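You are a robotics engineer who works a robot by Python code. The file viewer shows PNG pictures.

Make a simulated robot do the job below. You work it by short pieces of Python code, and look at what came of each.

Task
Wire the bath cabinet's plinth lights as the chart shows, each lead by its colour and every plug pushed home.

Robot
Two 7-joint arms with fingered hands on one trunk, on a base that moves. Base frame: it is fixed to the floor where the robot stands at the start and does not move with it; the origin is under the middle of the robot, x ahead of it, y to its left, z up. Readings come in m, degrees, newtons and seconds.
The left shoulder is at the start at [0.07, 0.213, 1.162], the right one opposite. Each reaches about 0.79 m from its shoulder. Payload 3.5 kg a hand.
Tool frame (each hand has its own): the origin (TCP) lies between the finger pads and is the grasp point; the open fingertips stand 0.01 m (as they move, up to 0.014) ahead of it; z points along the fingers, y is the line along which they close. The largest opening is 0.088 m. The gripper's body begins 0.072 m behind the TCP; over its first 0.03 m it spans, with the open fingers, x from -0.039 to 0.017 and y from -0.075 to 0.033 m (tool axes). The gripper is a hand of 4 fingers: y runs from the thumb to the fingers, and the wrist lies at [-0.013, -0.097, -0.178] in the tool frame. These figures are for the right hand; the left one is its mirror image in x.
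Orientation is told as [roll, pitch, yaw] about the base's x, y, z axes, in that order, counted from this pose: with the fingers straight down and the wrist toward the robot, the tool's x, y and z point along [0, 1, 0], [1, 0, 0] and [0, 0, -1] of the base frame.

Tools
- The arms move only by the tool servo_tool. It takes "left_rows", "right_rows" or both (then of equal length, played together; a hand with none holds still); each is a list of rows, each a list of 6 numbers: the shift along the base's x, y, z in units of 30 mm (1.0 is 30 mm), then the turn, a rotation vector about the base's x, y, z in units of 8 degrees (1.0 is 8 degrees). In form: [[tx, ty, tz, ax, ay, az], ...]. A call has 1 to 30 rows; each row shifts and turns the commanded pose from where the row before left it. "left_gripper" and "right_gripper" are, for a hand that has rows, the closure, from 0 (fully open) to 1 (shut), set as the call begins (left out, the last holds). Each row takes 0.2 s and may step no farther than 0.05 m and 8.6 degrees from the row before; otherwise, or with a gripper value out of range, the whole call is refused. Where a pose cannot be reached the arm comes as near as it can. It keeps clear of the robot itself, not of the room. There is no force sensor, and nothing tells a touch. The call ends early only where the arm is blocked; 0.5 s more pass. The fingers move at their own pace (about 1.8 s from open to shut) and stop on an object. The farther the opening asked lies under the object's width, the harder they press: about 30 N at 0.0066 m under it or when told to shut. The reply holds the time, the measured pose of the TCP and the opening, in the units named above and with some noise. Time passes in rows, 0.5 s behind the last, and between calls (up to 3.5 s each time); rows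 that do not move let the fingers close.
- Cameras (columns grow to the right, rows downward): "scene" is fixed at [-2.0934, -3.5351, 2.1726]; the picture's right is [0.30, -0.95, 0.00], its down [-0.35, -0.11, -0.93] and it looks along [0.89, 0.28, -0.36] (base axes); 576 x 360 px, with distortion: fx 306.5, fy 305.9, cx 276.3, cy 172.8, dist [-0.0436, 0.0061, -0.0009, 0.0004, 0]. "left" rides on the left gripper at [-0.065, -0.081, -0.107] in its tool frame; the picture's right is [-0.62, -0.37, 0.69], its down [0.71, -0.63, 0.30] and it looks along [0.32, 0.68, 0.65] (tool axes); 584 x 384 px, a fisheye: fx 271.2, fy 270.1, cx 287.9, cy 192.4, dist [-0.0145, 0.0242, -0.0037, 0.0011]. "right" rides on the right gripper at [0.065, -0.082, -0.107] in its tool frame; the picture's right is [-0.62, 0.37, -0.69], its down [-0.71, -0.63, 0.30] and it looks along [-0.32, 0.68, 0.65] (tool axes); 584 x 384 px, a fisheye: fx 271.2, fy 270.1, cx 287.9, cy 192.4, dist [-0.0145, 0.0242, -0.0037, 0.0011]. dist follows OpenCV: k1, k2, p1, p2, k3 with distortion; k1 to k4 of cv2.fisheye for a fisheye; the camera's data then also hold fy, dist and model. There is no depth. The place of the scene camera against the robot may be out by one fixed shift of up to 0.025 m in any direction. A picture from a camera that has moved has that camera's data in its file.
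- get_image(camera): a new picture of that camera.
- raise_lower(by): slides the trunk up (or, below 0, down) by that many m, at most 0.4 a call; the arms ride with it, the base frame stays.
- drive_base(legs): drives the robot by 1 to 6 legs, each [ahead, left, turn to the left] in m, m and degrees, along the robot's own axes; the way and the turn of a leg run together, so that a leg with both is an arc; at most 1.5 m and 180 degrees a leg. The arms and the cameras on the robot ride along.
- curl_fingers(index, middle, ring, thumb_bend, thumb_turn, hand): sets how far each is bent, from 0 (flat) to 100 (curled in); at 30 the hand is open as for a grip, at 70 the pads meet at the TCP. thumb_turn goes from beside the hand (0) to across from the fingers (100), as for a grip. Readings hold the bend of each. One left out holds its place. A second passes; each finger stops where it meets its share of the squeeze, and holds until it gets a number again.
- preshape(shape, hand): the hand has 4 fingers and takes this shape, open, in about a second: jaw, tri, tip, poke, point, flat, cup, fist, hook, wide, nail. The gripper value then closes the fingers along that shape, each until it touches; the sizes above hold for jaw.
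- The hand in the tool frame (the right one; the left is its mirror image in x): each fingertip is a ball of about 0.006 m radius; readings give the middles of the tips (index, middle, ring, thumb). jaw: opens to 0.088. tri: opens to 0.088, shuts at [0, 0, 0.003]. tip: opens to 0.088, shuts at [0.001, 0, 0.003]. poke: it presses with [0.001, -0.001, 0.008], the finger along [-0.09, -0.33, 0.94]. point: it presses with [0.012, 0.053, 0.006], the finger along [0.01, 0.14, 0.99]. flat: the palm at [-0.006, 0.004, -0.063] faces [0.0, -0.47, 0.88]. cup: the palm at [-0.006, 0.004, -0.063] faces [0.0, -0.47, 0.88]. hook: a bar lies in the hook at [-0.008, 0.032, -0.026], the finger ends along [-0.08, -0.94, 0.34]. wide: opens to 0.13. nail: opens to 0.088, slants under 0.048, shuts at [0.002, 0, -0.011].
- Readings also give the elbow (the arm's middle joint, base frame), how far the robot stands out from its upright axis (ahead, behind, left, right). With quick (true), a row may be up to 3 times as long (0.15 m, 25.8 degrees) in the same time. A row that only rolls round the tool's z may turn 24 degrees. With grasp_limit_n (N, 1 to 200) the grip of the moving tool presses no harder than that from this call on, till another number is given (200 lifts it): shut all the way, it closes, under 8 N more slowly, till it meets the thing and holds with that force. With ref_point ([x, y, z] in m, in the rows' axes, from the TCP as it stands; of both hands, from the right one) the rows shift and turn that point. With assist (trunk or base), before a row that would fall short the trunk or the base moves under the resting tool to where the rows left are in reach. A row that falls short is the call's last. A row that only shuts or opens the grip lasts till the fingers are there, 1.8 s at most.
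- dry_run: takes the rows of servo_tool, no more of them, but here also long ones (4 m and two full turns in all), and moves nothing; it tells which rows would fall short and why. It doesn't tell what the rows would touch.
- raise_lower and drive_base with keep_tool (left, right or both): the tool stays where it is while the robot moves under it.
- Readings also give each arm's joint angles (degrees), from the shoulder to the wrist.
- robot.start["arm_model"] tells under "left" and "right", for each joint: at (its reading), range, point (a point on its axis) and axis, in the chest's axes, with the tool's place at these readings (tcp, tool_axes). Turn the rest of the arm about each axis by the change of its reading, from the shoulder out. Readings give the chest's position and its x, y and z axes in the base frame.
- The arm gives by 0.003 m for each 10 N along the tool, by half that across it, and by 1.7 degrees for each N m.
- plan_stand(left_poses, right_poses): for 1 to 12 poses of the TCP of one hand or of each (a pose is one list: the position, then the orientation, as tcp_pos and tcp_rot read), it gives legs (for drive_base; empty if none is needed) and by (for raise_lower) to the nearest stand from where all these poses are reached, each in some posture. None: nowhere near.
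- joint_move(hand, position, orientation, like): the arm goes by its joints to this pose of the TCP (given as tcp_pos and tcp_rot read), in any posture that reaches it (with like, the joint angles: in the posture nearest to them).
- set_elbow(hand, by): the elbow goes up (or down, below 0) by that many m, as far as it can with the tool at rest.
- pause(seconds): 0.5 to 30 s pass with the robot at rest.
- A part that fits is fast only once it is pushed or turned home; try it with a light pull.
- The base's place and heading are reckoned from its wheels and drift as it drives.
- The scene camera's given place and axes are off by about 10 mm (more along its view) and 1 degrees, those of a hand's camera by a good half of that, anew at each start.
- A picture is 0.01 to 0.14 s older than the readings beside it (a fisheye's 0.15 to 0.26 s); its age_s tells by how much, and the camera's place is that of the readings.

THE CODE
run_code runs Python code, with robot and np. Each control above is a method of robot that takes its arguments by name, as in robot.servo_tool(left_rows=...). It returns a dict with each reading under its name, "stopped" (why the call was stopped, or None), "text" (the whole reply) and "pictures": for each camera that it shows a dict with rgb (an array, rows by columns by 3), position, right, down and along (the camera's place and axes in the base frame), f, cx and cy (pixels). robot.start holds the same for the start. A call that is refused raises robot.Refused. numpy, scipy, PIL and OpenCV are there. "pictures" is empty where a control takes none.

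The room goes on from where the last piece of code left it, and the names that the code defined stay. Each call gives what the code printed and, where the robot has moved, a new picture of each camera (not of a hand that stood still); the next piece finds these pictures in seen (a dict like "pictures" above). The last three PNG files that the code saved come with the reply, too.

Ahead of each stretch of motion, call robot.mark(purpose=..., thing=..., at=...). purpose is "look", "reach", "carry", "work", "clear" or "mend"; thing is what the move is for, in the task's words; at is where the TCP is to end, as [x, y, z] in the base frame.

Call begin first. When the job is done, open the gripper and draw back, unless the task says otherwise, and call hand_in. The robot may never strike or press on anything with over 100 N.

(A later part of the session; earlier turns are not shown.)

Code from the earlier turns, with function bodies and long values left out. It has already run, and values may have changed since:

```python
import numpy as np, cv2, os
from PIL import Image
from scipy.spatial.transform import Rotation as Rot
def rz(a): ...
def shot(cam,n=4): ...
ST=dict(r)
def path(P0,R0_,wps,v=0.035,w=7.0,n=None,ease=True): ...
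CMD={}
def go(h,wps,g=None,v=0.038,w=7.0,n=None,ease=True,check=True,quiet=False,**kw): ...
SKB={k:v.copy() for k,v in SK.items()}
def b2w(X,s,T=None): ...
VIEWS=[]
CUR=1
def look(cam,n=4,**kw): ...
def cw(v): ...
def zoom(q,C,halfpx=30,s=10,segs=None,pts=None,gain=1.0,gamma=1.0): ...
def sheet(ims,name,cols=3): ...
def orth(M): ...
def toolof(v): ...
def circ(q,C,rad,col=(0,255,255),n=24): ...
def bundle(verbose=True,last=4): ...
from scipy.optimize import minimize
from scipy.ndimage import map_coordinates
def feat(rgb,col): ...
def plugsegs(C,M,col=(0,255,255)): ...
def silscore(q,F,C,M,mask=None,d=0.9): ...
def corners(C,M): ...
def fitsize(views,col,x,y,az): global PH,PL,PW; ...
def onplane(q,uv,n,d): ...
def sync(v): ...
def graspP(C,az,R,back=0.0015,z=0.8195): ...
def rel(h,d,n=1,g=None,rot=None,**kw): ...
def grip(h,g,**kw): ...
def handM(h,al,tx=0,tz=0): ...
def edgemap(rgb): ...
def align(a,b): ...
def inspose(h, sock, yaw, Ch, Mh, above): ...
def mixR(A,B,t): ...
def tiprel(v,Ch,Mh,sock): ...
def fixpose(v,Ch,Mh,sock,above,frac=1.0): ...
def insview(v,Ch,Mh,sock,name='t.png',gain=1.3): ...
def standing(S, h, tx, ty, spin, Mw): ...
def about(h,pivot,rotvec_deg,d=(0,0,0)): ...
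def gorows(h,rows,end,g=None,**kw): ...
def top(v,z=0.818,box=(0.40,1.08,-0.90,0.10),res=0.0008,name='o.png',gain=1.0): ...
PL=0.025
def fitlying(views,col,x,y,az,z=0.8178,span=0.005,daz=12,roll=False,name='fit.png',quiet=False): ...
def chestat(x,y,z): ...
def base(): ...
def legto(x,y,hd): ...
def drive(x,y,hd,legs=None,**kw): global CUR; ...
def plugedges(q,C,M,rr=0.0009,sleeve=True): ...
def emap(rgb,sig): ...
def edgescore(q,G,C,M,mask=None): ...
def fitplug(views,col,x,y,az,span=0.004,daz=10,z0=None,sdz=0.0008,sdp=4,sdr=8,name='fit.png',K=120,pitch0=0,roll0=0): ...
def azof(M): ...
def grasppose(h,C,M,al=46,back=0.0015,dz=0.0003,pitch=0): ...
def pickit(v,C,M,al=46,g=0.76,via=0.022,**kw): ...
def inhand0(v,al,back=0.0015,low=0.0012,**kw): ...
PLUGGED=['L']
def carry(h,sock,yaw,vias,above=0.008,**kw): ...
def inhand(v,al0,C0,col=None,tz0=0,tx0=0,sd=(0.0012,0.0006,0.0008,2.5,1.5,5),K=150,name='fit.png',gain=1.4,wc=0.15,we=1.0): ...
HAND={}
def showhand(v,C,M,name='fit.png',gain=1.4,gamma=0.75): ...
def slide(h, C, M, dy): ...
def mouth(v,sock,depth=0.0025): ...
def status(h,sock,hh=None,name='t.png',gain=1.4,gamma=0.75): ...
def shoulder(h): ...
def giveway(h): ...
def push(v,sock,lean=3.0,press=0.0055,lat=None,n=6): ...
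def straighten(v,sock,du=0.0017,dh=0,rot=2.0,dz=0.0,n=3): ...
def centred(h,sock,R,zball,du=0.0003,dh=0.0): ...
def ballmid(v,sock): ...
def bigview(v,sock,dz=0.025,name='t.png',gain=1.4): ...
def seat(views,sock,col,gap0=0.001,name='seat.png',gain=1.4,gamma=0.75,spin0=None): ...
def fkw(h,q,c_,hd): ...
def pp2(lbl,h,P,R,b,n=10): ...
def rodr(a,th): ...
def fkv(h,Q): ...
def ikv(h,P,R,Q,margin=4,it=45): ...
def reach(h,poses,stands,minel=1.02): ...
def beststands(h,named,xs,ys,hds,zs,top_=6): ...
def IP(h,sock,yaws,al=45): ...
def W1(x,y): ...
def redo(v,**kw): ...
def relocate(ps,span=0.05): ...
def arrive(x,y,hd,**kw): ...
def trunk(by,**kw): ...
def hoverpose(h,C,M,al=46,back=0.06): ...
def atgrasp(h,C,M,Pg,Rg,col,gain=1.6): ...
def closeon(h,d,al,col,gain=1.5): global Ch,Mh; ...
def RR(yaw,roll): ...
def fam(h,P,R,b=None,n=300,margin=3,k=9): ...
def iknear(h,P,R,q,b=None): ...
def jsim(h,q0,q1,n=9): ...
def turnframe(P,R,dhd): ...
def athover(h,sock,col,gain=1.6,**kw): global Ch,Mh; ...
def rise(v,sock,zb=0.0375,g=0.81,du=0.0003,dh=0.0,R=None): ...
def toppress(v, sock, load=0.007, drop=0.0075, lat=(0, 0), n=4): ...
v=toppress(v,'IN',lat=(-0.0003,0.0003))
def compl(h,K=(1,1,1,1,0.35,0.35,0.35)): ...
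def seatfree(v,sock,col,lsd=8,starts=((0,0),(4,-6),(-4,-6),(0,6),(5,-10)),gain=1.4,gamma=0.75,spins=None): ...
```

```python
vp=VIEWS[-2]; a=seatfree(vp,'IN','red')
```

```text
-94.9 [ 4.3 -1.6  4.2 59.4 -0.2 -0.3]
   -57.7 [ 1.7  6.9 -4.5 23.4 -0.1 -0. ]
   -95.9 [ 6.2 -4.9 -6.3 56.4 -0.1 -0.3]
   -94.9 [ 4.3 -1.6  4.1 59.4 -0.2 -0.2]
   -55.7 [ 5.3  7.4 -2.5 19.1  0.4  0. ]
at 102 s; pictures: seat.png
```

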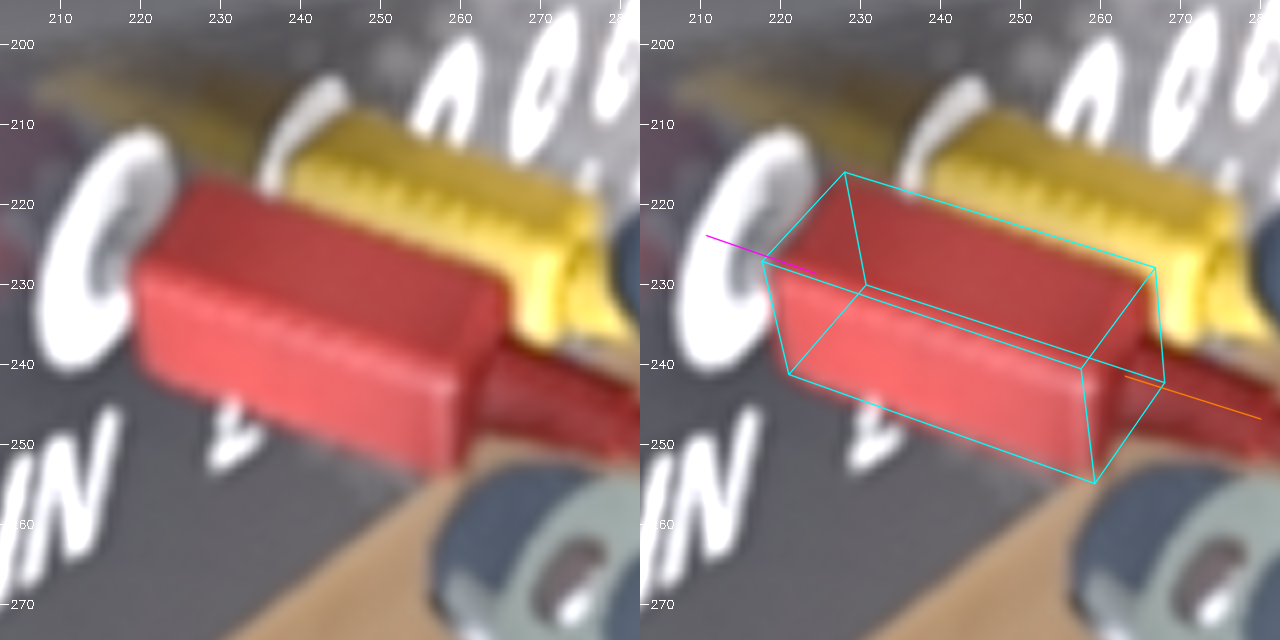

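```python
for i,w in enumerate(VIEWS):
    if 'st' not in w or w['cam'] not in('left','right'): continue
    h=w['cam']; Pt,Rt=toolof(w); ft=np.array(w['st'][h+'_fingertips'])
    ds={k:np.linalg.norm(Pt-b2w(SKB[k],CUR)) for k in ('L','DOORL','IN')}; k=min(ds,key=ds.get)
    if ds[k]>0.05: continue
    b=(Pt+ft[[0,3]]@Rt.T)-b2w(SKB[k],CUR)
    u=Rt[:,1]*[1,1,0]; u/=np.linalg.norm(u); hv=-Rt[:,2]*[1,1,0]; hv-=u*(hv@u); hv/=np.linalg.norm(hv); B=np.array([u,hv,[0,0,1]])
    print(i,h[0],k,'tcp',np.round(B@(Pt-b2w(SKB[k],CUR))*1000,1),'idx',np.round(B@b[0]*1000,1),'th',np.round(B@b[1]*1000,1),'tool',np.round(ft[0]*1000,1),np.round(ft[3]*1000,1),'tilt',np.round(np.degrees(np.arcsin(Rt[2,1])),1))
```

```text
10 r L tcp [ 0.2  4.  37.5] idx [ 8.5  1.9 34. ] th [-10.7   4.8  33. ] tool [1.3 8.2 4. ] [  3.6 -11.    2.2] tilt 1.6
12 r L tcp [ 3.1  2.5 24. ] idx [11.1  0.2 20.1] th [-7.1  2.5 22. ] tool [1.3 8.2 4. ] [  2.  -10.1   1.6] tilt -3.2
13 r L tcp [ 2.4  3.6 22. ] idx [10.7  0.8 18. ] th [-6.5  2.6 20.3] tool [1.1 8.5 4.4] [ 1.1 -8.8  2.1] tilt -3.0
15 r L tcp [ 1.7  3.8 20.7] idx [10.   1.  16.7] th [-8.   4.2 19.6] tool [1.1 8.5 4.4] [ 1.5 -9.6  0.7] tilt -2.9
17 r L tcp [ 2.9  3.5 18.4] idx [11.2  0.7 14.4] th [-6.7  2.2 19.7] tool [1.1 8.5 4.4] [-1.5 -9.6  0.5] tilt -2.7
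19 r L tcp [-0.   3.2 14.5] idx [ 8.6  0.5 11.1] th [-7.2  3.6 12.2] tool [1.1 8.5 4.4] [ 1.9 -7.2  1. ] tilt 1.3
21 r L tcp [-0.3  3.1 14.5] idx [ 8.2  0.4 11.1] th [-7.5  3.5 12.2] tool [1.1 8.5 4.4] [ 1.9 -7.2  1. ] tilt 1.4
22 r L tcp [ 0.3  2.6 16. ] idx [ 8.9 -0.2 12.5] th [-8.4  4.3 12.7] tool [1.1 8.5 4.4] [ 3.6 -8.8  0.7] tilt 0.6
30 l DOORL tcp [ 0.7  0.1 33.9] idx [10.  -1.8 29.6] th [-8.  -0.9 32.3] tool [-1.2  9.3  4.4] [-0.3 -8.7  1.9] tilt -0.8
31 l DOORL tcp [ 0.5  0.8 23.5] idx [ 9.8 -1.4 19.5] th [-8.2 -0.5 23.1] tool [-1.2  9.3  4.4] [ 0.6 -8.7  1.2] tilt -0.2
32 l DOORL tcp [-0.7  1.9 16.4] idx [10.4 -0.7 14.2] th [-6.9 -2.  17.9] tool [ 0.  10.9  3.8] [ 4.2 -6.1  1.3] tilt 3.1
33 l DOORL tcp [-2.3  3.3 15.3] idx [ 9.   0.4 13.8] th [-6.8 -0.5 18.9] tool [ 0.4 11.2  3.9] [ 5.5 -4.1 -0.3] tilt 5.5
34 l DOORL tcp [-3.8  4.2 14.7] idx [10.4  1.3 13.1] th [-6.2  0.2 17.3] tool [ 0.1 14.   4.2] [ 4.8 -2.1  0.7] tilt 5.7
35 l DOORL tcp [-4.8  2.  14. ] idx [ 9.  -1.3 12.1] th [-7.2 -1.2 17.9] tool [ 0.2 13.6  4.7] [ 5.1 -2.  -0.8] tilt 5.7
36 l DOORL tcp [-6.6  2.3 12.6] idx [ 9.5 -0.7 10.3] th [-7.1 -1.2 17. ] tool [-0.5 15.8  4.9] [ 5.6  0.  -0.9] tilt 5.9
37 l DOORL tcp [-1.3  3.2 14.5] idx [10.4  0.6 10.9] th [-6.6 -1.4 17.3] tool [-1.1 11.3  5.1] [ 5.6 -5.1  0.7] tilt 4.6
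38 l DOORL tcp [ 4.1 -1.2 26.3] idx [18.  -3.5 27.2] th [-10.9  -4.1  21. ] tool [ 0.6 13.9  2.7] [  0.4 -15.7   3.8] tilt 10.4
39 l DOORL tcp [ 1.3 -0.2 24.5] idx [ 9.8 -1.7 23.9] th [-7.5 -2.8 22.7] tool [-0.3  8.3  2.6] [ 1.8 -8.9  2. ] tilt 10.4
40 l DOORL tcp [-0.3  1.2 19.2] idx [ 9.7  0.1 18.4] th [-8.2 -5.1 22.2] tool [-1.1  9.6  2.8] [ 7.7 -7.1  1. ] tilt 11.3
41 l DOORL tcp [ 0.7  1.6 18.4] idx [10.6  0.5 17.5] th [-7.2 -4.7 21.4] tool [-1.1  9.6  2.8] [ 7.7 -7.1  1. ] tilt 11.4
42 l DOORL tcp [ 0.8  2.2 37. ] idx [16.1  0.8 37.7] th [-13.7   0.8  32.6] tool [-0.4 15.2  2.5] [ -0.1 -15.1   2.1] tilt 10.6
43 l DOORL tcp [ 0.7  3.1 37.6] idx [ 4.5  3.8 35.3] th [-5.3  1.7 36.2] tool [-2.6  3.3  1.7] [ 0.8 -6.2  1.2] tilt 10.6
44 l DOORL tcp [-0.7  2.7 34.4] idx [ 5.4  1.  33.6] th [-3.7 -0.9 34.9] tool [-0.1  5.8  2.6] [ 3.4 -2.8  1.6] tilt 11.5
45 l DOORL tcp [-2.9  5.2 31.4] idx [ 4.3  3.3 29.9] th [-5.9  1.7 31.9] tool [-0.6  6.8  3.4] [ 3.4 -2.8  1.6] tilt 11.5
46 l DOORL tcp [-3.   5.6 31.2] idx [ 4.2  3.7 29.7] th [-6.   2.  31.8] tool [-0.6  6.8  3.4] [ 3.4 -2.8  1.6] tilt 11.5
47 l DOORL tcp [-3.6  5.9 31.1] idx [ 3.7  4.  29.7] th [-5.6  3.4 31.8] tool [-0.6  6.8  3.4] [ 2.6 -1.9  0.9] tilt 11.7
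60 r IN tcp [-0.1  3.  33.8] idx [ 9.   1.6 32.2] th [-8.4  2.2 32.5] tool [0.2 9.1 2.2] [ 0.2 -8.3  1.4] tilt 0.9
62 r IN tcp [-0.3  5.2 22.9] idx [ 8.8  3.8 21.4] th [-9.4  4.2 19.5] tool [0.2 9.1 2.2] [ 1.6 -9.1  3. ] tilt 0.9
63 r IN tcp [-0.3  5.2 19.9] idx [ 9.1  3.2 16.4] th [-8.1  5.5 18.4] tool [1.3 9.4 4. ] [ 1.2 -7.8  0.7] tilt 1.0
65 r IN tcp [-1.2  5.2 19.1] idx [ 8.3  3.2 15.5] th [-8.7  4.5 17.3] tool [1.3 9.4 4. ] [ 0.7 -7.6  1.6] tilt 0.9
66 r IN tcp [ 0.   5.7 17. ] idx [ 9.9  3.8 15.1] th [-7.1  4.5 15.5] tool [0.2 9.8 2.7] [ 0.2 -7.2  1.8] tilt 0.9
67 r IN tcp [-1.8  5.6 17.5] idx [ 9.5  2.4 15.2] th [-8.7  3.6 16.5] tool [-0.1 11.2  4.2] [-0.8 -6.9  1.9] tilt 2.4
68 r IN tcp [ 1.4  2.9 41. ] idx [17.4  0.7 38.5] th [-12.1   2.   40.8] tool [ 0.4 16.   3.5] [ -0.6 -13.5   0.7] tilt 0.8
69 r IN tcp [ 5.1 -2.4 36.6] idx [-0.5 -1.2 34.1] th [ 8.3 -3.4 40.3] tool [ 2.6 -5.7  0.7] [-3.4  3.2 -1.8] tilt 0.8
at 102 s; pictures: none, as the robot has not moved
```

```python
def giveway(h):
    C=compl(h); return C[:,2]/C[2,2]
def tilted(R,deg):
    u=R[:,1]*[1,1,0]; u/=np.linalg.norm(u); cur=np.degrees(np.arcsin(R[2,1]))
    return Rot.from_rotvec(np.radians(deg-cur)*np.cross(u,[0,0,1])).as_matrix()@R
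robot.mark(purpose='mend',thing='red plug in hub IN: set the fingertips on its top again',at=[0.759,-0.474,0.898])
Pt,Rt=toolof(v); R1_=tilted(CMD['right'][1],8)
go('right',[(Pt+[0,0,0.002],CMD['right'][1])],n=2,ease=False)
go('right',[(centred('right','IN',R1_,0.038,du=0,dh=0.001),R1_)],n=3,g=0.83,ease=False)
```

```text
right 2 rows; stopped None pos [ 0.7598 -0.4659  0.8952] err mm [ 0.9  0.7 -1.4] rot err [ 0.1 -0.2  0.2] w 0.0001 q [154.7, 54.4, -25.8, 98.0, -35.7, -39.1, -142.5] chest z 1.0771
right 3 rows; stopped None pos [ 0.759  -0.4742  0.8996] err mm [ 0.4 -0.5  0.4] rot err [-0.1 -0.2  0.2] w 0.0158 q [154.8, 60.5, -24.1, 93.4, -37.6, -45.7, -137.8] chest z 1.0763
at 104 s; pictures: scene, right
```

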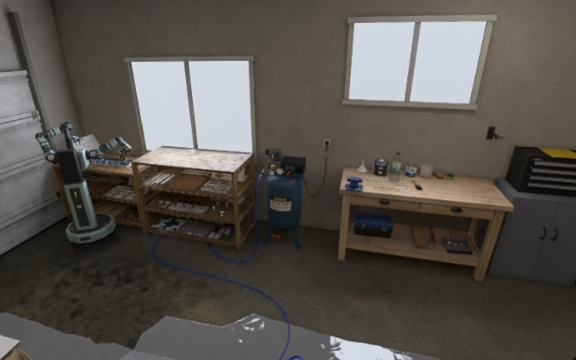

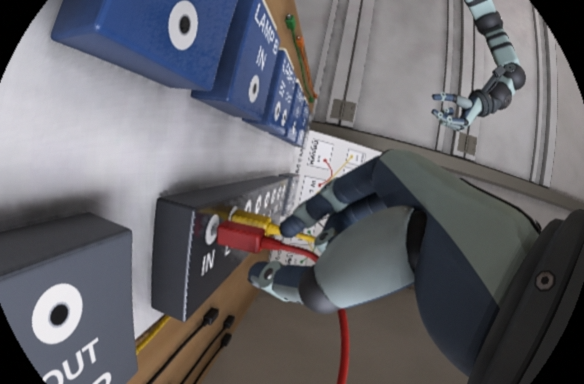

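```python
def balls(v,sock):
    h=v['cam']; Pt,Rt=toolof(v); ft=np.array(v['st'][h+'_fingertips']); b=(Pt+ft[[0,3]]@Rt.T)-b2w(SKB[sock],CUR)
    u=Rt[:,1]*[1,1,0]; u/=np.linalg.norm(u); hv=-Rt[:,2]*[1,1,0]; hv-=u*(hv@u); hv/=np.linalg.norm(hv); HAND['u'],HAND['h']=u,hv; B=np.array([u,hv,[0,0,1]])
    print('uhz: index',np.round(B@b[0]*1000,1),'thumb',np.round(B@b[1]*1000,1),'mid',np.round(B@b.mean(0)*1000,1),'| tool',np.round(ft[0]*1000,1),np.round(ft[3]*1000,1),'| hand-cmd xyz',np.round((Pt-CMD[h][0])*1000,1))
    return b,B
def lean(v,sock,col,gap=4.5,gsd=0.35,lsd=7,gain=1.4,gamma=0.75,spins=None,name='seat.png',starts=((0,0),(6,-6),(-6,-6),(6,6),(-6,6))):
    q=cw(v); S=b2w(SKB[sock],CUR); M0=np.array([[0,0,-1.],[0,1,0],[1,0,0]]).T
    def mk(a): return standing(S+[a[4]*0.0003,a[5]*0.0003,-0.002],a[0]/1000+0.002,a[1],a[2],a[3]*5,M0)
    G=emap(q['rgb'],0.6)
    def sc(C,M):
        uv,n,W=plugedges(q,C,M); keep=np.ones(len(W),bool); keep[-18:-6]=False
        x=np.clip(uv[:,0],0,582.9); y=np.clip(uv[:,1],0,382.9)
        smp=lambda I: np.stack([map_coordinates(I[...,k],[y,x],order=1) for k in range(3)],1)
        g=np.linalg.norm(smp(G[0])*n[:,:1]+smp(G[1])*n[:,1:],axis=1); g=g/(g+0.1)*1.4
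        return (g*W*keep).sum()/50
    cost=lambda a:-150*sc(*mk(a))+0.5*(((a[0]-gap)/gsd)**2+(a[1]/lsd)**2+(a[2]/lsd)**2+a[4]**2+a[5]**2); res=[]
    for tx,ty in starts:
        a0=min((np.array([gap,tx,ty,s,0,0.]) for s in (np.arange(0,18,1.0) if spins is None else np.array(spins)/5)),key=cost)
        r=minimize(cost,a0,method='Nelder-Mead',options=dict(initial_simplex=np.vstack([a0,a0+np.diag([.5,2,2,.7,.7,.7])]),xatol=0.03,fatol=0.02,maxfev=700)); res.append((r.fun,r.x))
    res.sort(key=lambda t:t[0]); a=res[0][1]; C,M=mk(a); T=C-M[:,0]*PL/2-S
    B=np.array([HAND['u'],HAND['h'],[0,0,1]])
    print('fits',[(round(c,1),np.round(x[:4]*[1,1,1,5],1).tolist()) for c,x in res[:3]]); print('top xyz',np.round(T*1000,1),'uhz',np.round(B@T*1000,1))
    Pt,Rt=toolof(v); ft=np.array(v['st'][v['cam']+'_fingertips']); cs=sum([circ(q,Pt+Rt@ft[i],0.006,(255,0,0)) for i in(0,3)],[])
    if name: sheet([zoom(q,C-M[:,0]*0.006,46,7,segs=sg,gain=gain,gamma=gamma) for sg in (None,plugsegs(C,M)+cs)],name)
    return T,a
def eye(h,sock,n=6):
    v=look(h,n,skip=PLUGGED+[sock],half=0.016); bundle(verbose=False); balls(v,sock); return v
v=eye('right','IN'); T,a=lean(v,'IN','red')
```

```text
right 4 ['CIN', 'B', 'A', 'DRIVER']
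uhz: index [14.6  0.4 42.3] thumb [-16.2   1.2  37.4] mid [-0.8  0.8 39.8] | tool [-0.4 15.8  3.1] [  0.7 -15.3   3. ] | hand-cmd xyz [ 0.5 -1.3  0.8]
fits [(np.float64(-86.2), [4.8, -2.1, -0.4, 72.3]), (np.float64(-85.2), [4.4, -1.9, 1.4, -19.4]), (np.float64(-83.8), [4.5, -3.2, -3.5, 70.0])]
top xyz [-1.3 -0.2 29.7] uhz [ 0.7  1.1 29.7]
at 105 s; pictures: seat.png
```

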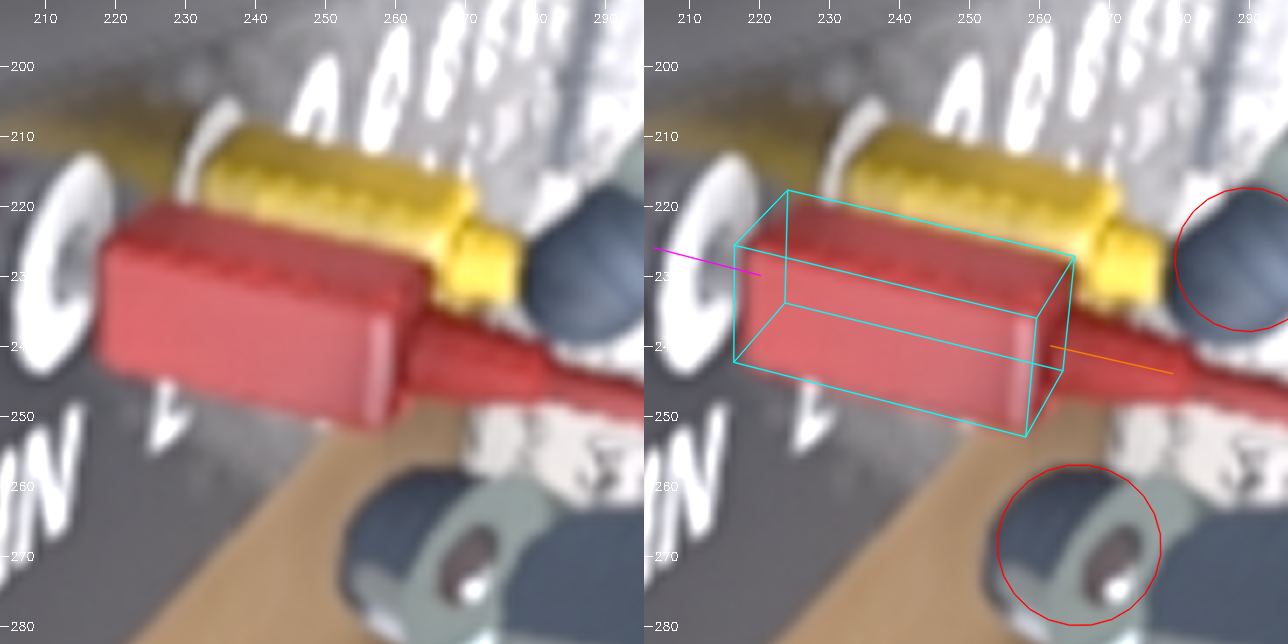

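```python
robot.mark(purpose='work',thing='push red plug home in hub IN',at=[0.759,-0.474,0.891])
P0,R0_=CMD['right']; P1=centred('right','IN',R0_,0.035,du=0.0003,dh=0.0005); P2=P1-giveway('right')*0.004
rows=path(P0,R0_,[(np.r_[P1[:2],P0[2]],R0_)],n=1)+path(np.r_[P1[:2],P0[2]],R0_,[(P1,R0_),(P2,R0_)],n=3,ease=False)
gorows('right',rows,(P2,R0_),g=0.955)
```

```text
right 4 rows; stopped None pos [ 0.7576 -0.4735  0.8976] err [0.1 1.5 5.4] w 0.0032 q [153.8, 60.8, -23.6, 93.2, -37.9, -45.4, -138.4] chest z 1.0768
at 106 s; pictures: scene, right
```

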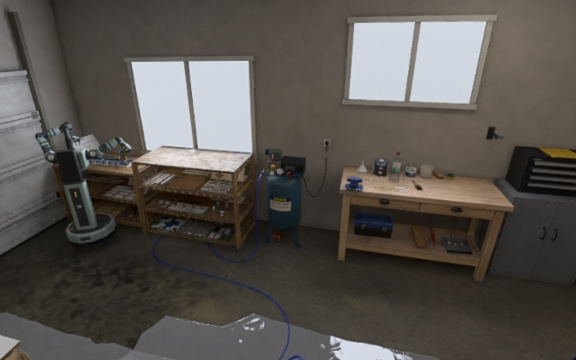

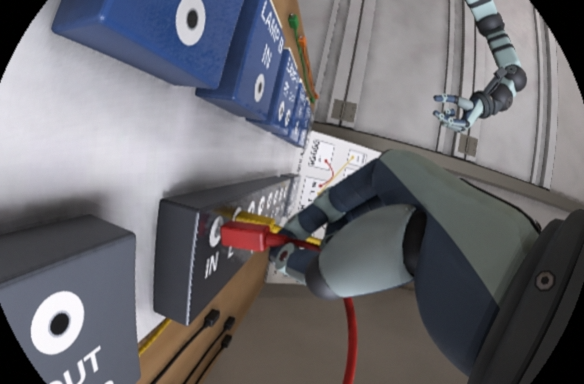

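```python
v=eye('right','IN'); T,a=lean(v,'IN','red')
```

```text
right 4 ['CIN', 'B', 'A', 'DRIVER']
uhz: index [ 3.5  2.8 35.7] thumb [-3.3  1.5 37.4] mid [ 0.1  2.2 36.5] | tool [2.1 3.4 2.4] [-0.7 -3.1  1.6] | hand-cmd xyz [0.8 0.7 4.2]
fits [(np.float64(-87.3), [4.4, -7.4, 0.8, 70.8]), (np.float64(-86.4), [3.6, -5.8, 8.3, 70.4]), (np.float64(-72.8), [3.9, 0.4, 3.9, 8.2])]
top xyz [-4.1  0.4 29.1] uhz [ 2.9  2.9 29.1]
at 108 s; pictures: seat.png
```

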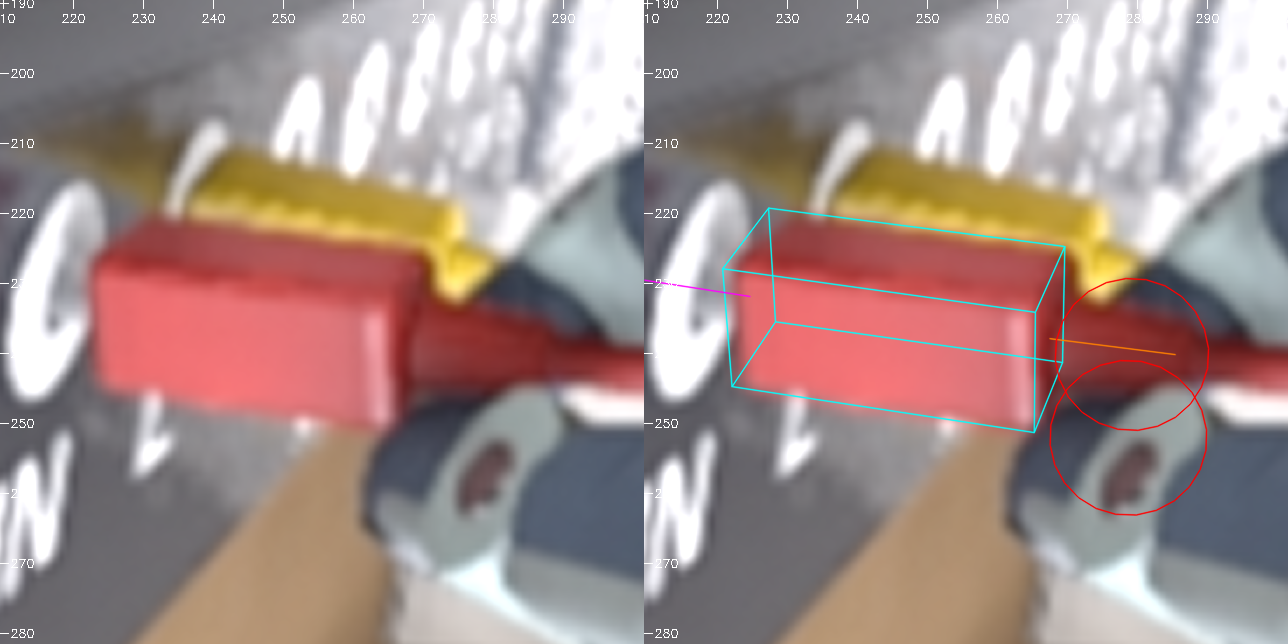

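```python
def shiftpress(v,sock,T,load,rot=0,n=3,k=1.0):
    h=v['cam']; S=b2w(SKB[sock],CUR); piv=S+[0,0,0.035]+(CMD[h][0]-toolof(v)[0])
    w1=about(h,piv,rot*np.cross(HAND['u'],[0,0,1]),-k*T*[1,1,0]-giveway(h)*load*0.35)
    w2=(w1[0]-giveway(h)*load*0.65,w1[1])
    return go(h,[w1,w2],n=n,ease=False)
shiftpress(v,'IN',T,0.005,rot=-4,n=4)
```

```text
right 4 rows; stopped None pos [ 0.7601 -0.4759  0.8958] err mm [0.4 1.7 8.6] rot err [ 0.5 -0.6  0.1] w 0.0012 q [153.9, 57.9, -25.3, 94.6, -37.7, -42.8, -140.7] chest z 1.0775
at 109 s; pictures: scene, right
```

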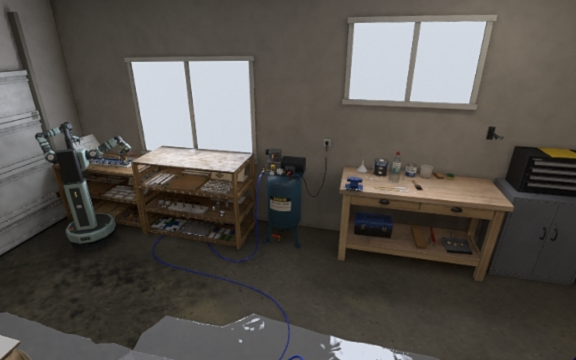

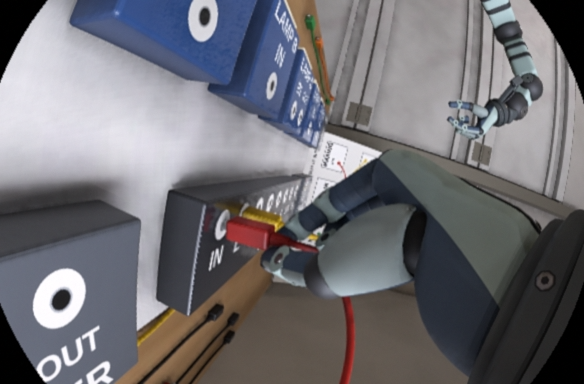

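```python
v=eye('right','IN'); T,a=lean(v,'IN','red',gap=3,gsd=2,lsd=4)
```

```text
right 5 ['CIN', 'B', 'A', '3', 'DRIVER']
uhz: index [ 3.2 -0.6 34.7] thumb [-10.    1.5  35.7] mid [-3.4  0.4 35.2] | tool [0.4 5.7 4.4] [ 0.5 -7.4  1.6] | hand-cmd xyz [0.9 2.1 8.4]
fits [(np.float64(-88.5), [2.6, -1.7, 9.2, 71.8]), (np.float64(-88.2), [5.0, -4.3, -3.9, 72.4]), (np.float64(-87.6), [1.9, -3.1, 0.9, 72.6])]
top xyz [-0.8  4.7 27.2] uhz [ 4.1 -2.5 27.2]
at 109 s; pictures: seat.png
```

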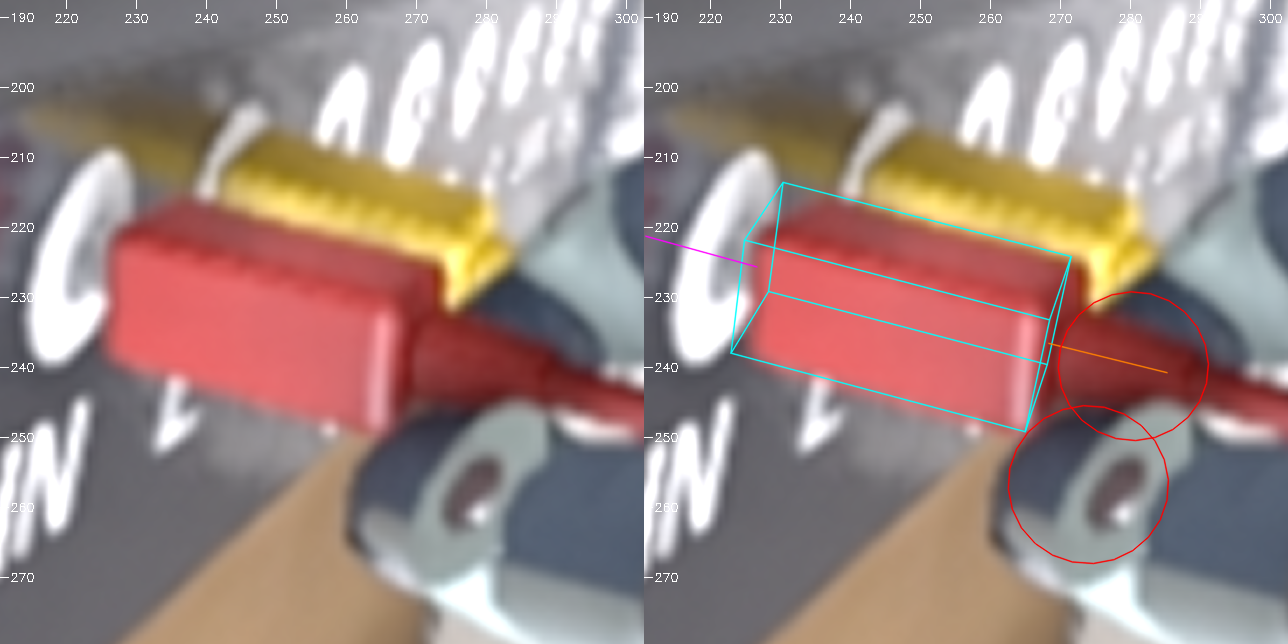

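```python
T,a=lean(v,'IN','red',gap=4.4,gsd=0.25); print(compl('right')/compl('right')[2,2])
```

```text
fits [(np.float64(-88.2), [4.6, -3.9, -2.1, 72.5]), (np.float64(-88.2), [4.6, -3.9, -2.1, 72.5]), (np.float64(-88.2), [4.6, -4.0, -2.1, 72.5])]
top xyz [-2.2 -1.1 29.5] uhz [ 0.6  2.4 29.5]
[[ 0.6728 -0.1039  0.3605]
 [-0.1039  0.5471  0.4919]
 [ 0.3605  0.4919  1.    ]]
at 109 s; pictures: seat.png
```

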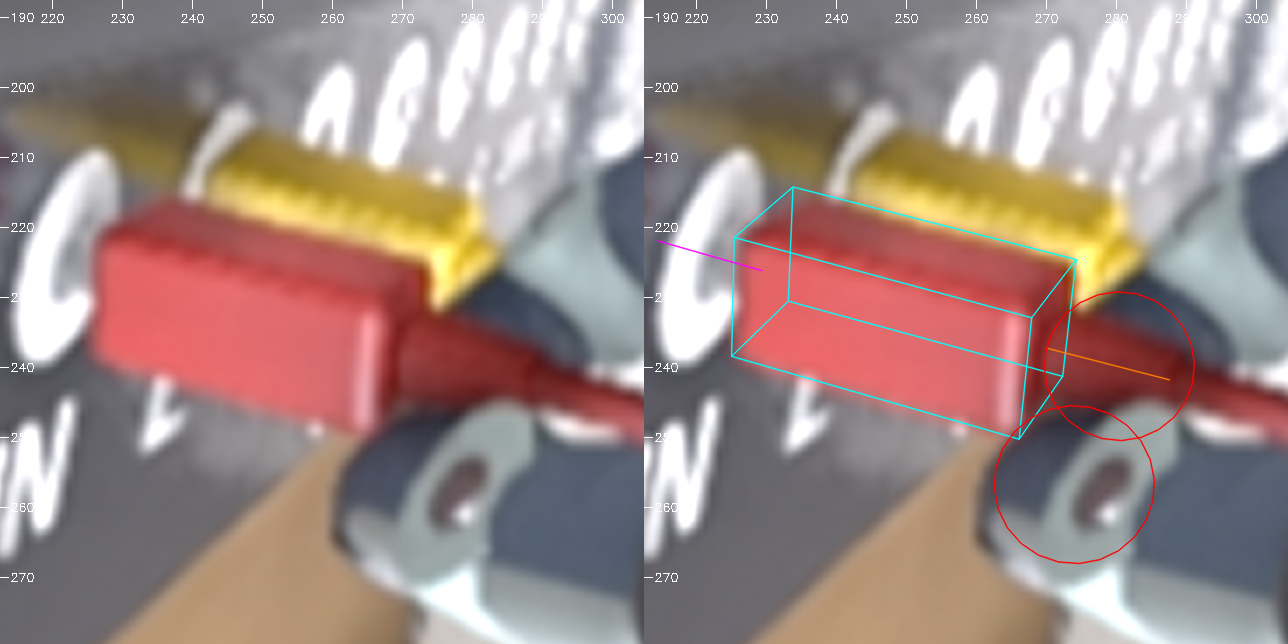

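```python
shiftpress(v,'IN',T,0.001,rot=0,n=3,k=1.5)
```

```text
right 3 rows; stopped None pos [ 0.7627 -0.4747  0.8893] err mm [0.  1.7 3.1] rot err [ 0.  -0.2  0.1] w 0.0011 q [152.4, 58.2, -24.2, 93.8, -37.2, -42.8, -140.7] chest z 1.0769
at 110 s; pictures: scene, right
```

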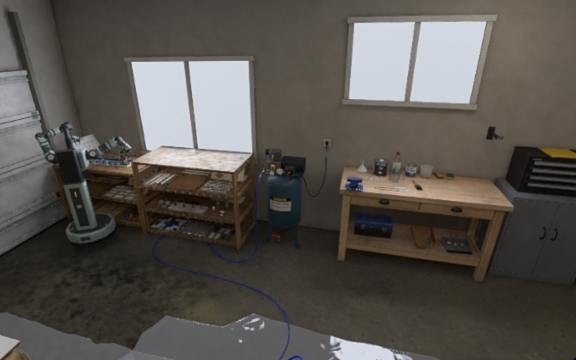

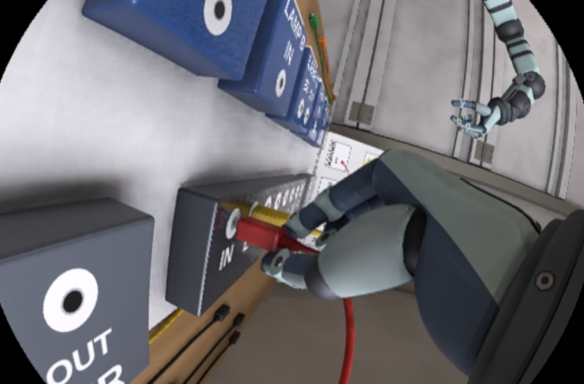

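```python
v=eye('right','IN'); T,a=lean(v,'IN','red',gap=3,gsd=2,lsd=3)
```

```text
right 3 ['CIN', 'B', 'DRIVER']
uhz: index [ 3.3 -2.3 28.6] thumb [-13.2  -3.   30.8] mid [-4.9 -2.6 29.7] | tool [1.1 7.7 3.9] [-1.8 -8.6  2.1] | hand-cmd xyz [0.9 1.  3.4]
fits [(np.float64(-89.2), [3.1, 2.7, 3.3, 74.4]), (np.float64(-87.3), [3.1, 2.8, 3.8, -15.4]), (np.float64(-86.8), [2.9, 3.1, 4.5, 60.8])]
top xyz [ 1.4  1.7 28. ] uhz [ 0.4 -2.2 28. ]
at 110 s; pictures: seat.png
```

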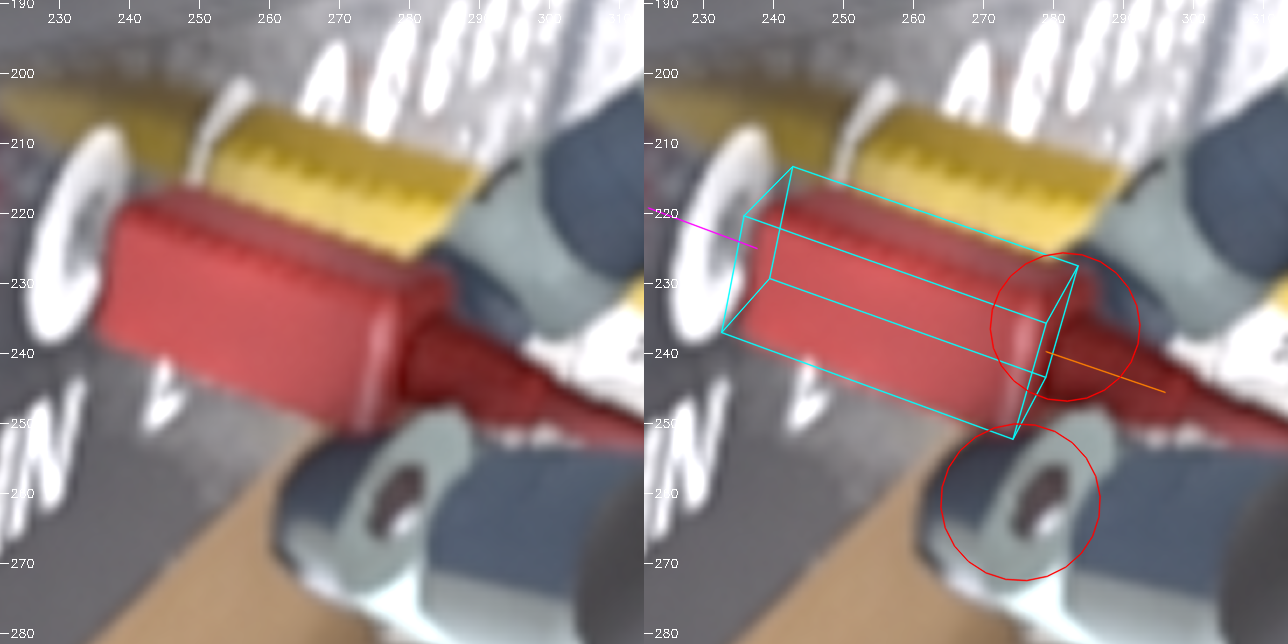

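```python
T,a=lean(v,'IN','red',gap=4.5,gsd=0.25)
def corners(a):
    M0=np.array([[0,0,-1.],[0,1,0],[1,0,0]]).T; C,M=standing(np.zeros(3),0,0,0,a[3]*5,M0); az=np.degrees(np.arctan2(M[1,1],M[0,1]))+45
    uaz=np.degrees(np.arctan2(HAND['u'][1],HAND['u'][0])); return (az-uaz+45)%90-45
print('nearest corner from u (deg)',corners(a), 'ray az',np.degrees(np.arctan2(*(b2w(SKB['IN'],CUR)-cw(v)['position'])[[1,0]])))
```

```text
fits [(np.float64(-86.5), [4.4, 0.6, -4.8, 78.3]), (np.float64(-81.9), [4.5, 1.1, -3.0, 59.3]), (np.float64(-63.5), [4.5, 9.0, -0.1, 12.4])]
top xyz [ 0.3 -2.7 29.3] uhz [-2.3  1.5 29.3]
nearest corner from u (deg) 16.577729173993646 ray az 75.48654387557845
at 110 s; pictures: seat.png
```

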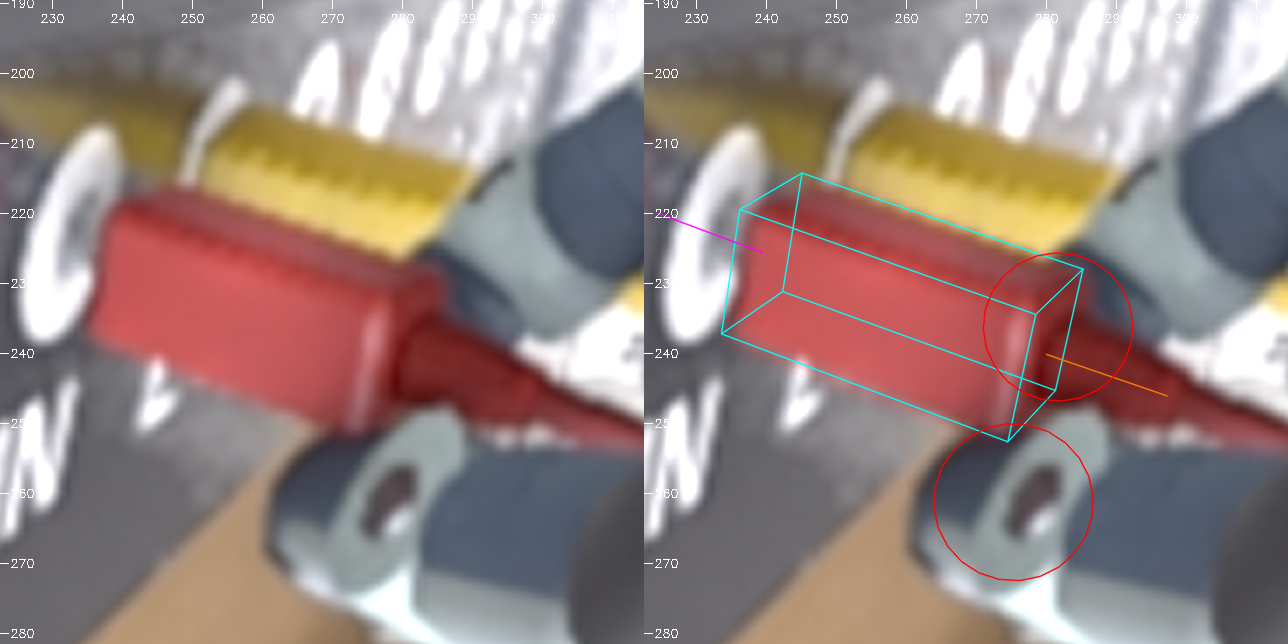

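```python
robot.mark(purpose='mend',thing='red plug in hub IN: grip its strain relief again',at=[0.759,-0.474,0.898])
rise(v,'IN',zb=0.0375,g=0.83,du=0.0003,dh=0.0015,R=tilted(CMD['right'][1],4))
```

```text
right 4 rows; stopped None pos [ 0.7571 -0.4767  0.8993] err [-0.9 -3.1  0.6] w 0.0163 q [155.6, 56.7, -26.8, 95.9, -37.5, -42.6, -139.9] chest z 1.0759
at 111 s; pictures: scene, right
```

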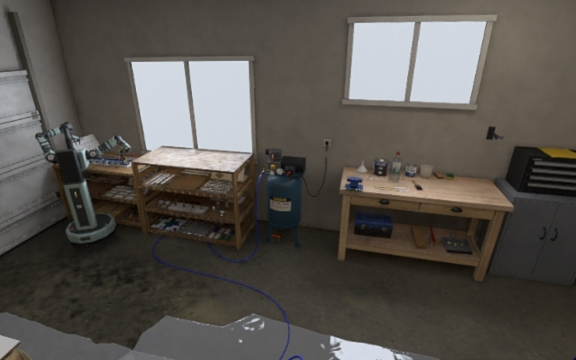

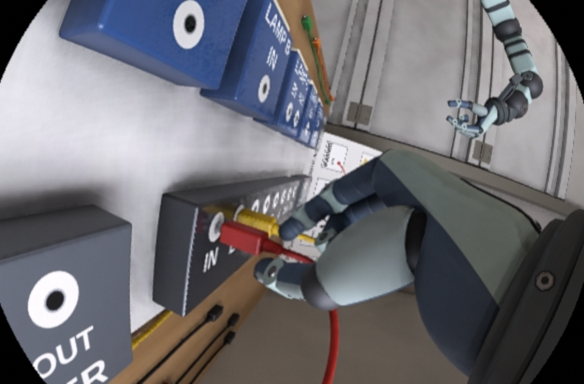

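```python
v=eye('right','IN'); T,a=lean(v,'IN','red',gap=4.5,gsd=0.25); vfree=v; print(corners(a))
```

```text
right 3 ['B', 'A', 'DRIVER']
uhz: index [12.7  2.4 40.2] thumb [-14.5   1.5  37.9] mid [-0.9  1.9 39. ] | tool [ 0.3 13.9  2.5] [ -0.1 -13.4   3.4] | hand-cmd xyz [ 0.2 -2.   0.5]
fits [(np.float64(-87.0), [4.5, 0.6, -2.4, 79.7]), (np.float64(-86.7), [4.7, 1.0, -0.9, 77.0]), (np.float64(-64.6), [4.5, 6.0, 0.8, 12.4])]
top xyz [ 0.3 -1.3 29.5] uhz [-1.2  0.6 29.5]
Traceback (most recent call last):
  File "code120", line 1, in <module>
    v=eye('right','IN'); T,a=lean(v,'IN','red',gap=4.5,gsd=0.25); vfree=v; print(corners(a))
                             ~~~~^^^^^^^^^^^^^^^^^^^^^^^^^^^^^^^
  File "code110", line 24, in lean
    if name: sheet([zoom(q,C-M[:,0]*0.006,46,7,segs=sg,gain=gain,gamma=gamma) for sg in (None,plugsegs(C,M)+cs)],name)
                                                                                              ~~~~~~~~^^^^^
  File "code21", line 16, in plugsegs
    c=corners(C,M); E=[(0,1),(0,2),(1,3),(2,3),(4,5),(4,6),(5,7),(6,7),(0,4),(1,5),(2,6),(3,7)]
TypeError: corners() takes 1 positional argument but 2 were given
at 111 s; pictures: none, as the robot has not moved
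```

```python
import linecache
cornerang=corners
for k,val in list(linecache.cache.items()):
    if k.startswith('code') and len(val)>2:
        L=val[2]
        for i,l in enumerate(L):
            if l.startswith('def corners(C'):
                src=l; j=i+1
                while j<len(L) and L[j].startswith(' '): src+=L[j]; j+=1
                print(k,src); exec(src,globals())
T,a=lean(v,'IN','red',gap=4.5,gsd=0.25); vfree=v; print(cornerang(a))
```

```text
code21 def corners(C,M):  # M columns: axis (toward pin), side, up
    return np.array([C+M@np.array([i*PL/2,j*PW/2,k*PW/2]) for i in(1,-1) for j in(1,-1) for k in(1,-1)])

code22 def corners(C,M):
    return np.array([C+M@np.array([i*PL/2,j*PW/2,k*PH/2]) for i in(1,-1) for j in(1,-1) for k in(1,-1)])

fits [(np.float64(-87.0), [4.5, 0.6, -2.4, 79.7]), (np.float64(-86.7), [4.7, 1.0, -0.9, 77.0]), (np.float64(-64.6), [4.5, 6.0, 0.8, 12.4])]
top xyz [ 0.3 -1.3 29.5] uhz [-1.2  0.6 29.5]
15.20305757431339
at 111 s; pictures: seat.png
```

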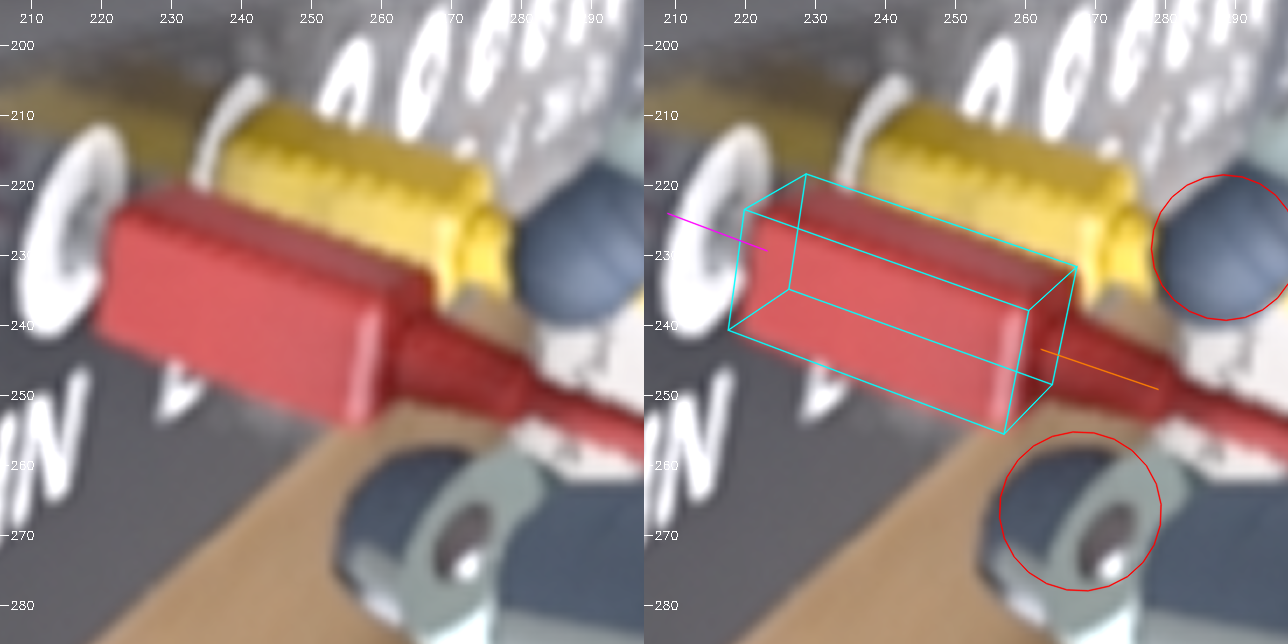

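```python
robot.mark(purpose='work',thing='push red plug home in hub IN',at=[0.759,-0.474,0.891])
P0,R0_=CMD['right']; d=np.array([0.0003,0.0008,-0.0015])
gorows('right',[list(map(float,d/0.03))+[0,0,0]]+[[0.]*6]*2,(P0+d,R0_),g=1.0)
```

```text
right 3 rows; stopped None pos [ 0.7583 -0.472   0.8978] err [-0.   0.8  0.6] w 0.0005 q [155.0, 56.7, -26.1, 96.0, -37.4, -42.2, -139.9] chest z 1.0759
at 112 s; pictures: scene, right
```

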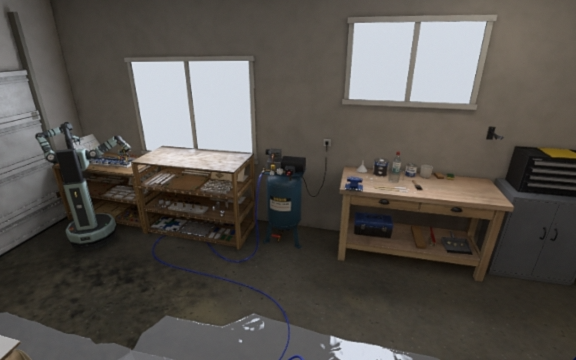

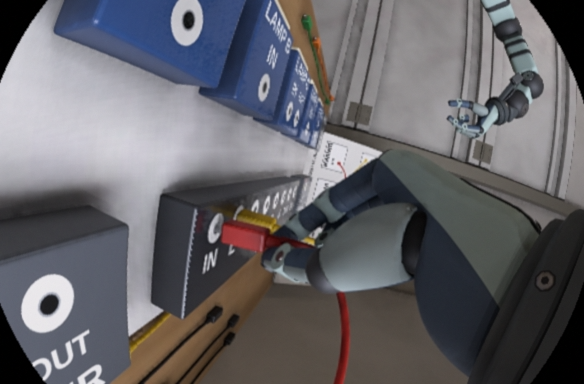

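```python
v=eye('right','IN'); T,a=lean(v,'IN','red',gap=4.5,gsd=0.25)
```

```text
right 6 ['CIN', 'B', 'A', '3', '2', 'DRIVER']
uhz: index [ 5.3  0.8 38.9] thumb [-2.3  0.7 39.2] mid [ 1.5  0.8 39.1] | tool [0.8 4.4 3. ] [ 0.1 -3.2  2.5] | hand-cmd xyz [-0.2 -0.2  2.1]
fits [(np.float64(-89.3), [4.6, -8.4, 2.6, 29.7]), (np.float64(-89.3), [4.6, -8.3, 2.6, 30.0]), (np.float64(-84.9), [4.5, -10.3, -5.8, 29.6])]
top xyz [-4.5  1.5 29.2] uhz [ 4.   2.5 29.2]
at 114 s; pictures: seat.png
```

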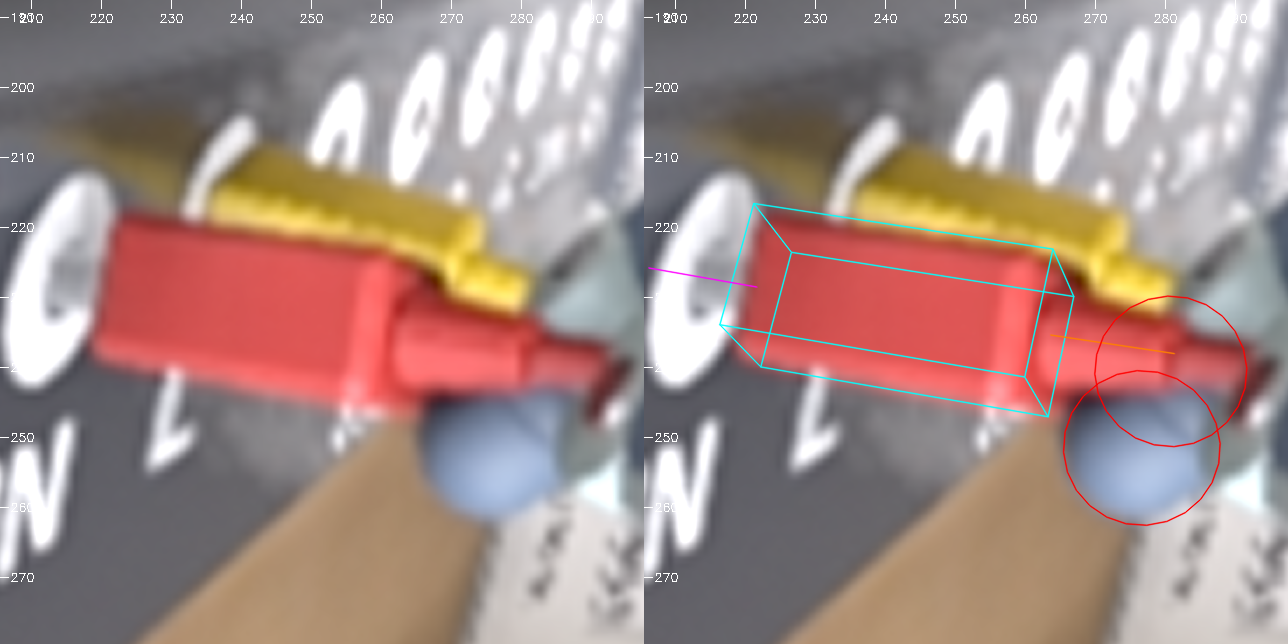

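```python
p=shot('right',4); q=cw(v); q['rgb']=p['rgb']; S=b2w(SKB['IN'],CUR)
Image.fromarray(zoom(q,S+[0,0,0.045],70,7,gain=1.3,gamma=0.8)).save('t.png')
r=robot.get_image(camera='right'); print({k:r[k] for k in r if 'right' in k and k!='pictures'})
```

```text
{}
at 114 s; pictures: t.png
```

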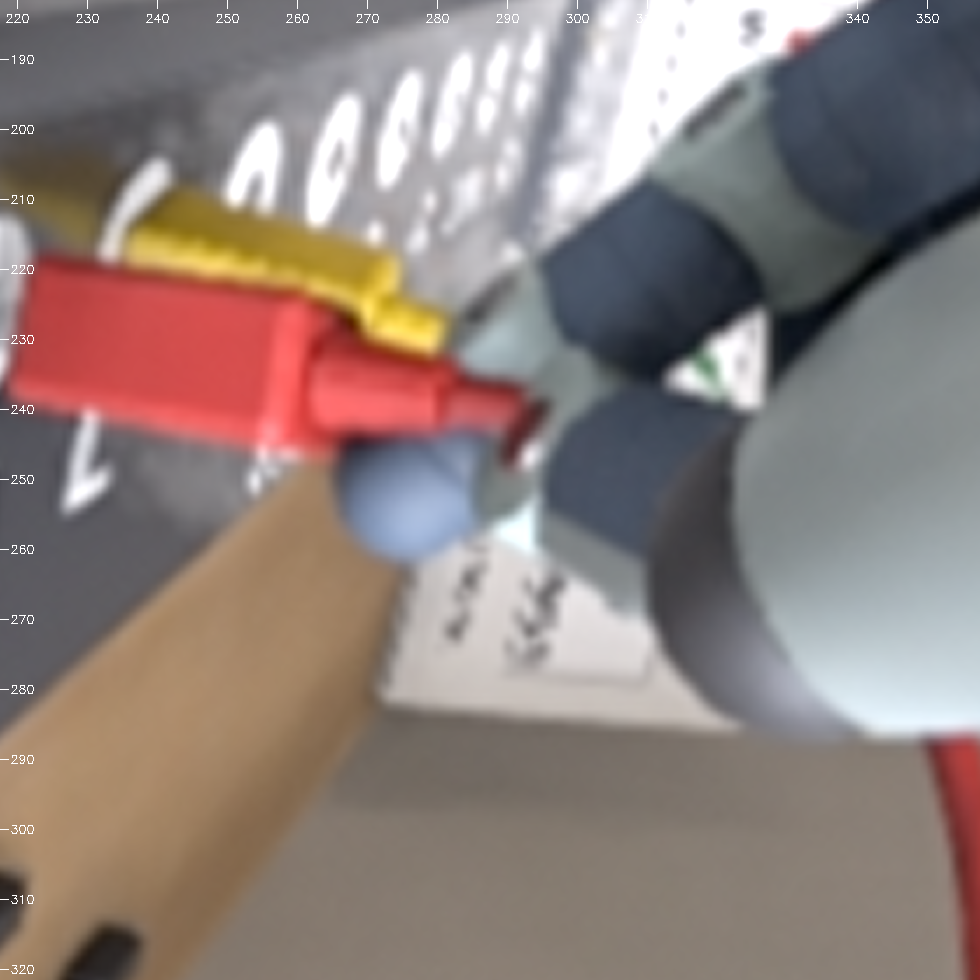

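```python
robot.mark(purpose='mend',thing='red plug in hub IN: put the index fingertip on its top',at=[0.757,-0.478,0.899])
P0,R0_=CMD['right']; d=HAND['h']*0.003-HAND['u']*0.002+[0,0,0.0015]
gorows('right',[[0.]*6,list(map(float,d/0.03))+[0,0,0]],(P0+d,R0_),g=0.82)
```

```text
right 2 rows; stopped None pos [ 0.7578 -0.4764  0.8988] err [ 0.5 -0.2  0.1] w 0.0164 q [155.8, 56.7, -27.1, 96.0, -37.7, -42.6, -139.9] chest z 1.0759
at 115 s; pictures: scene, right
```

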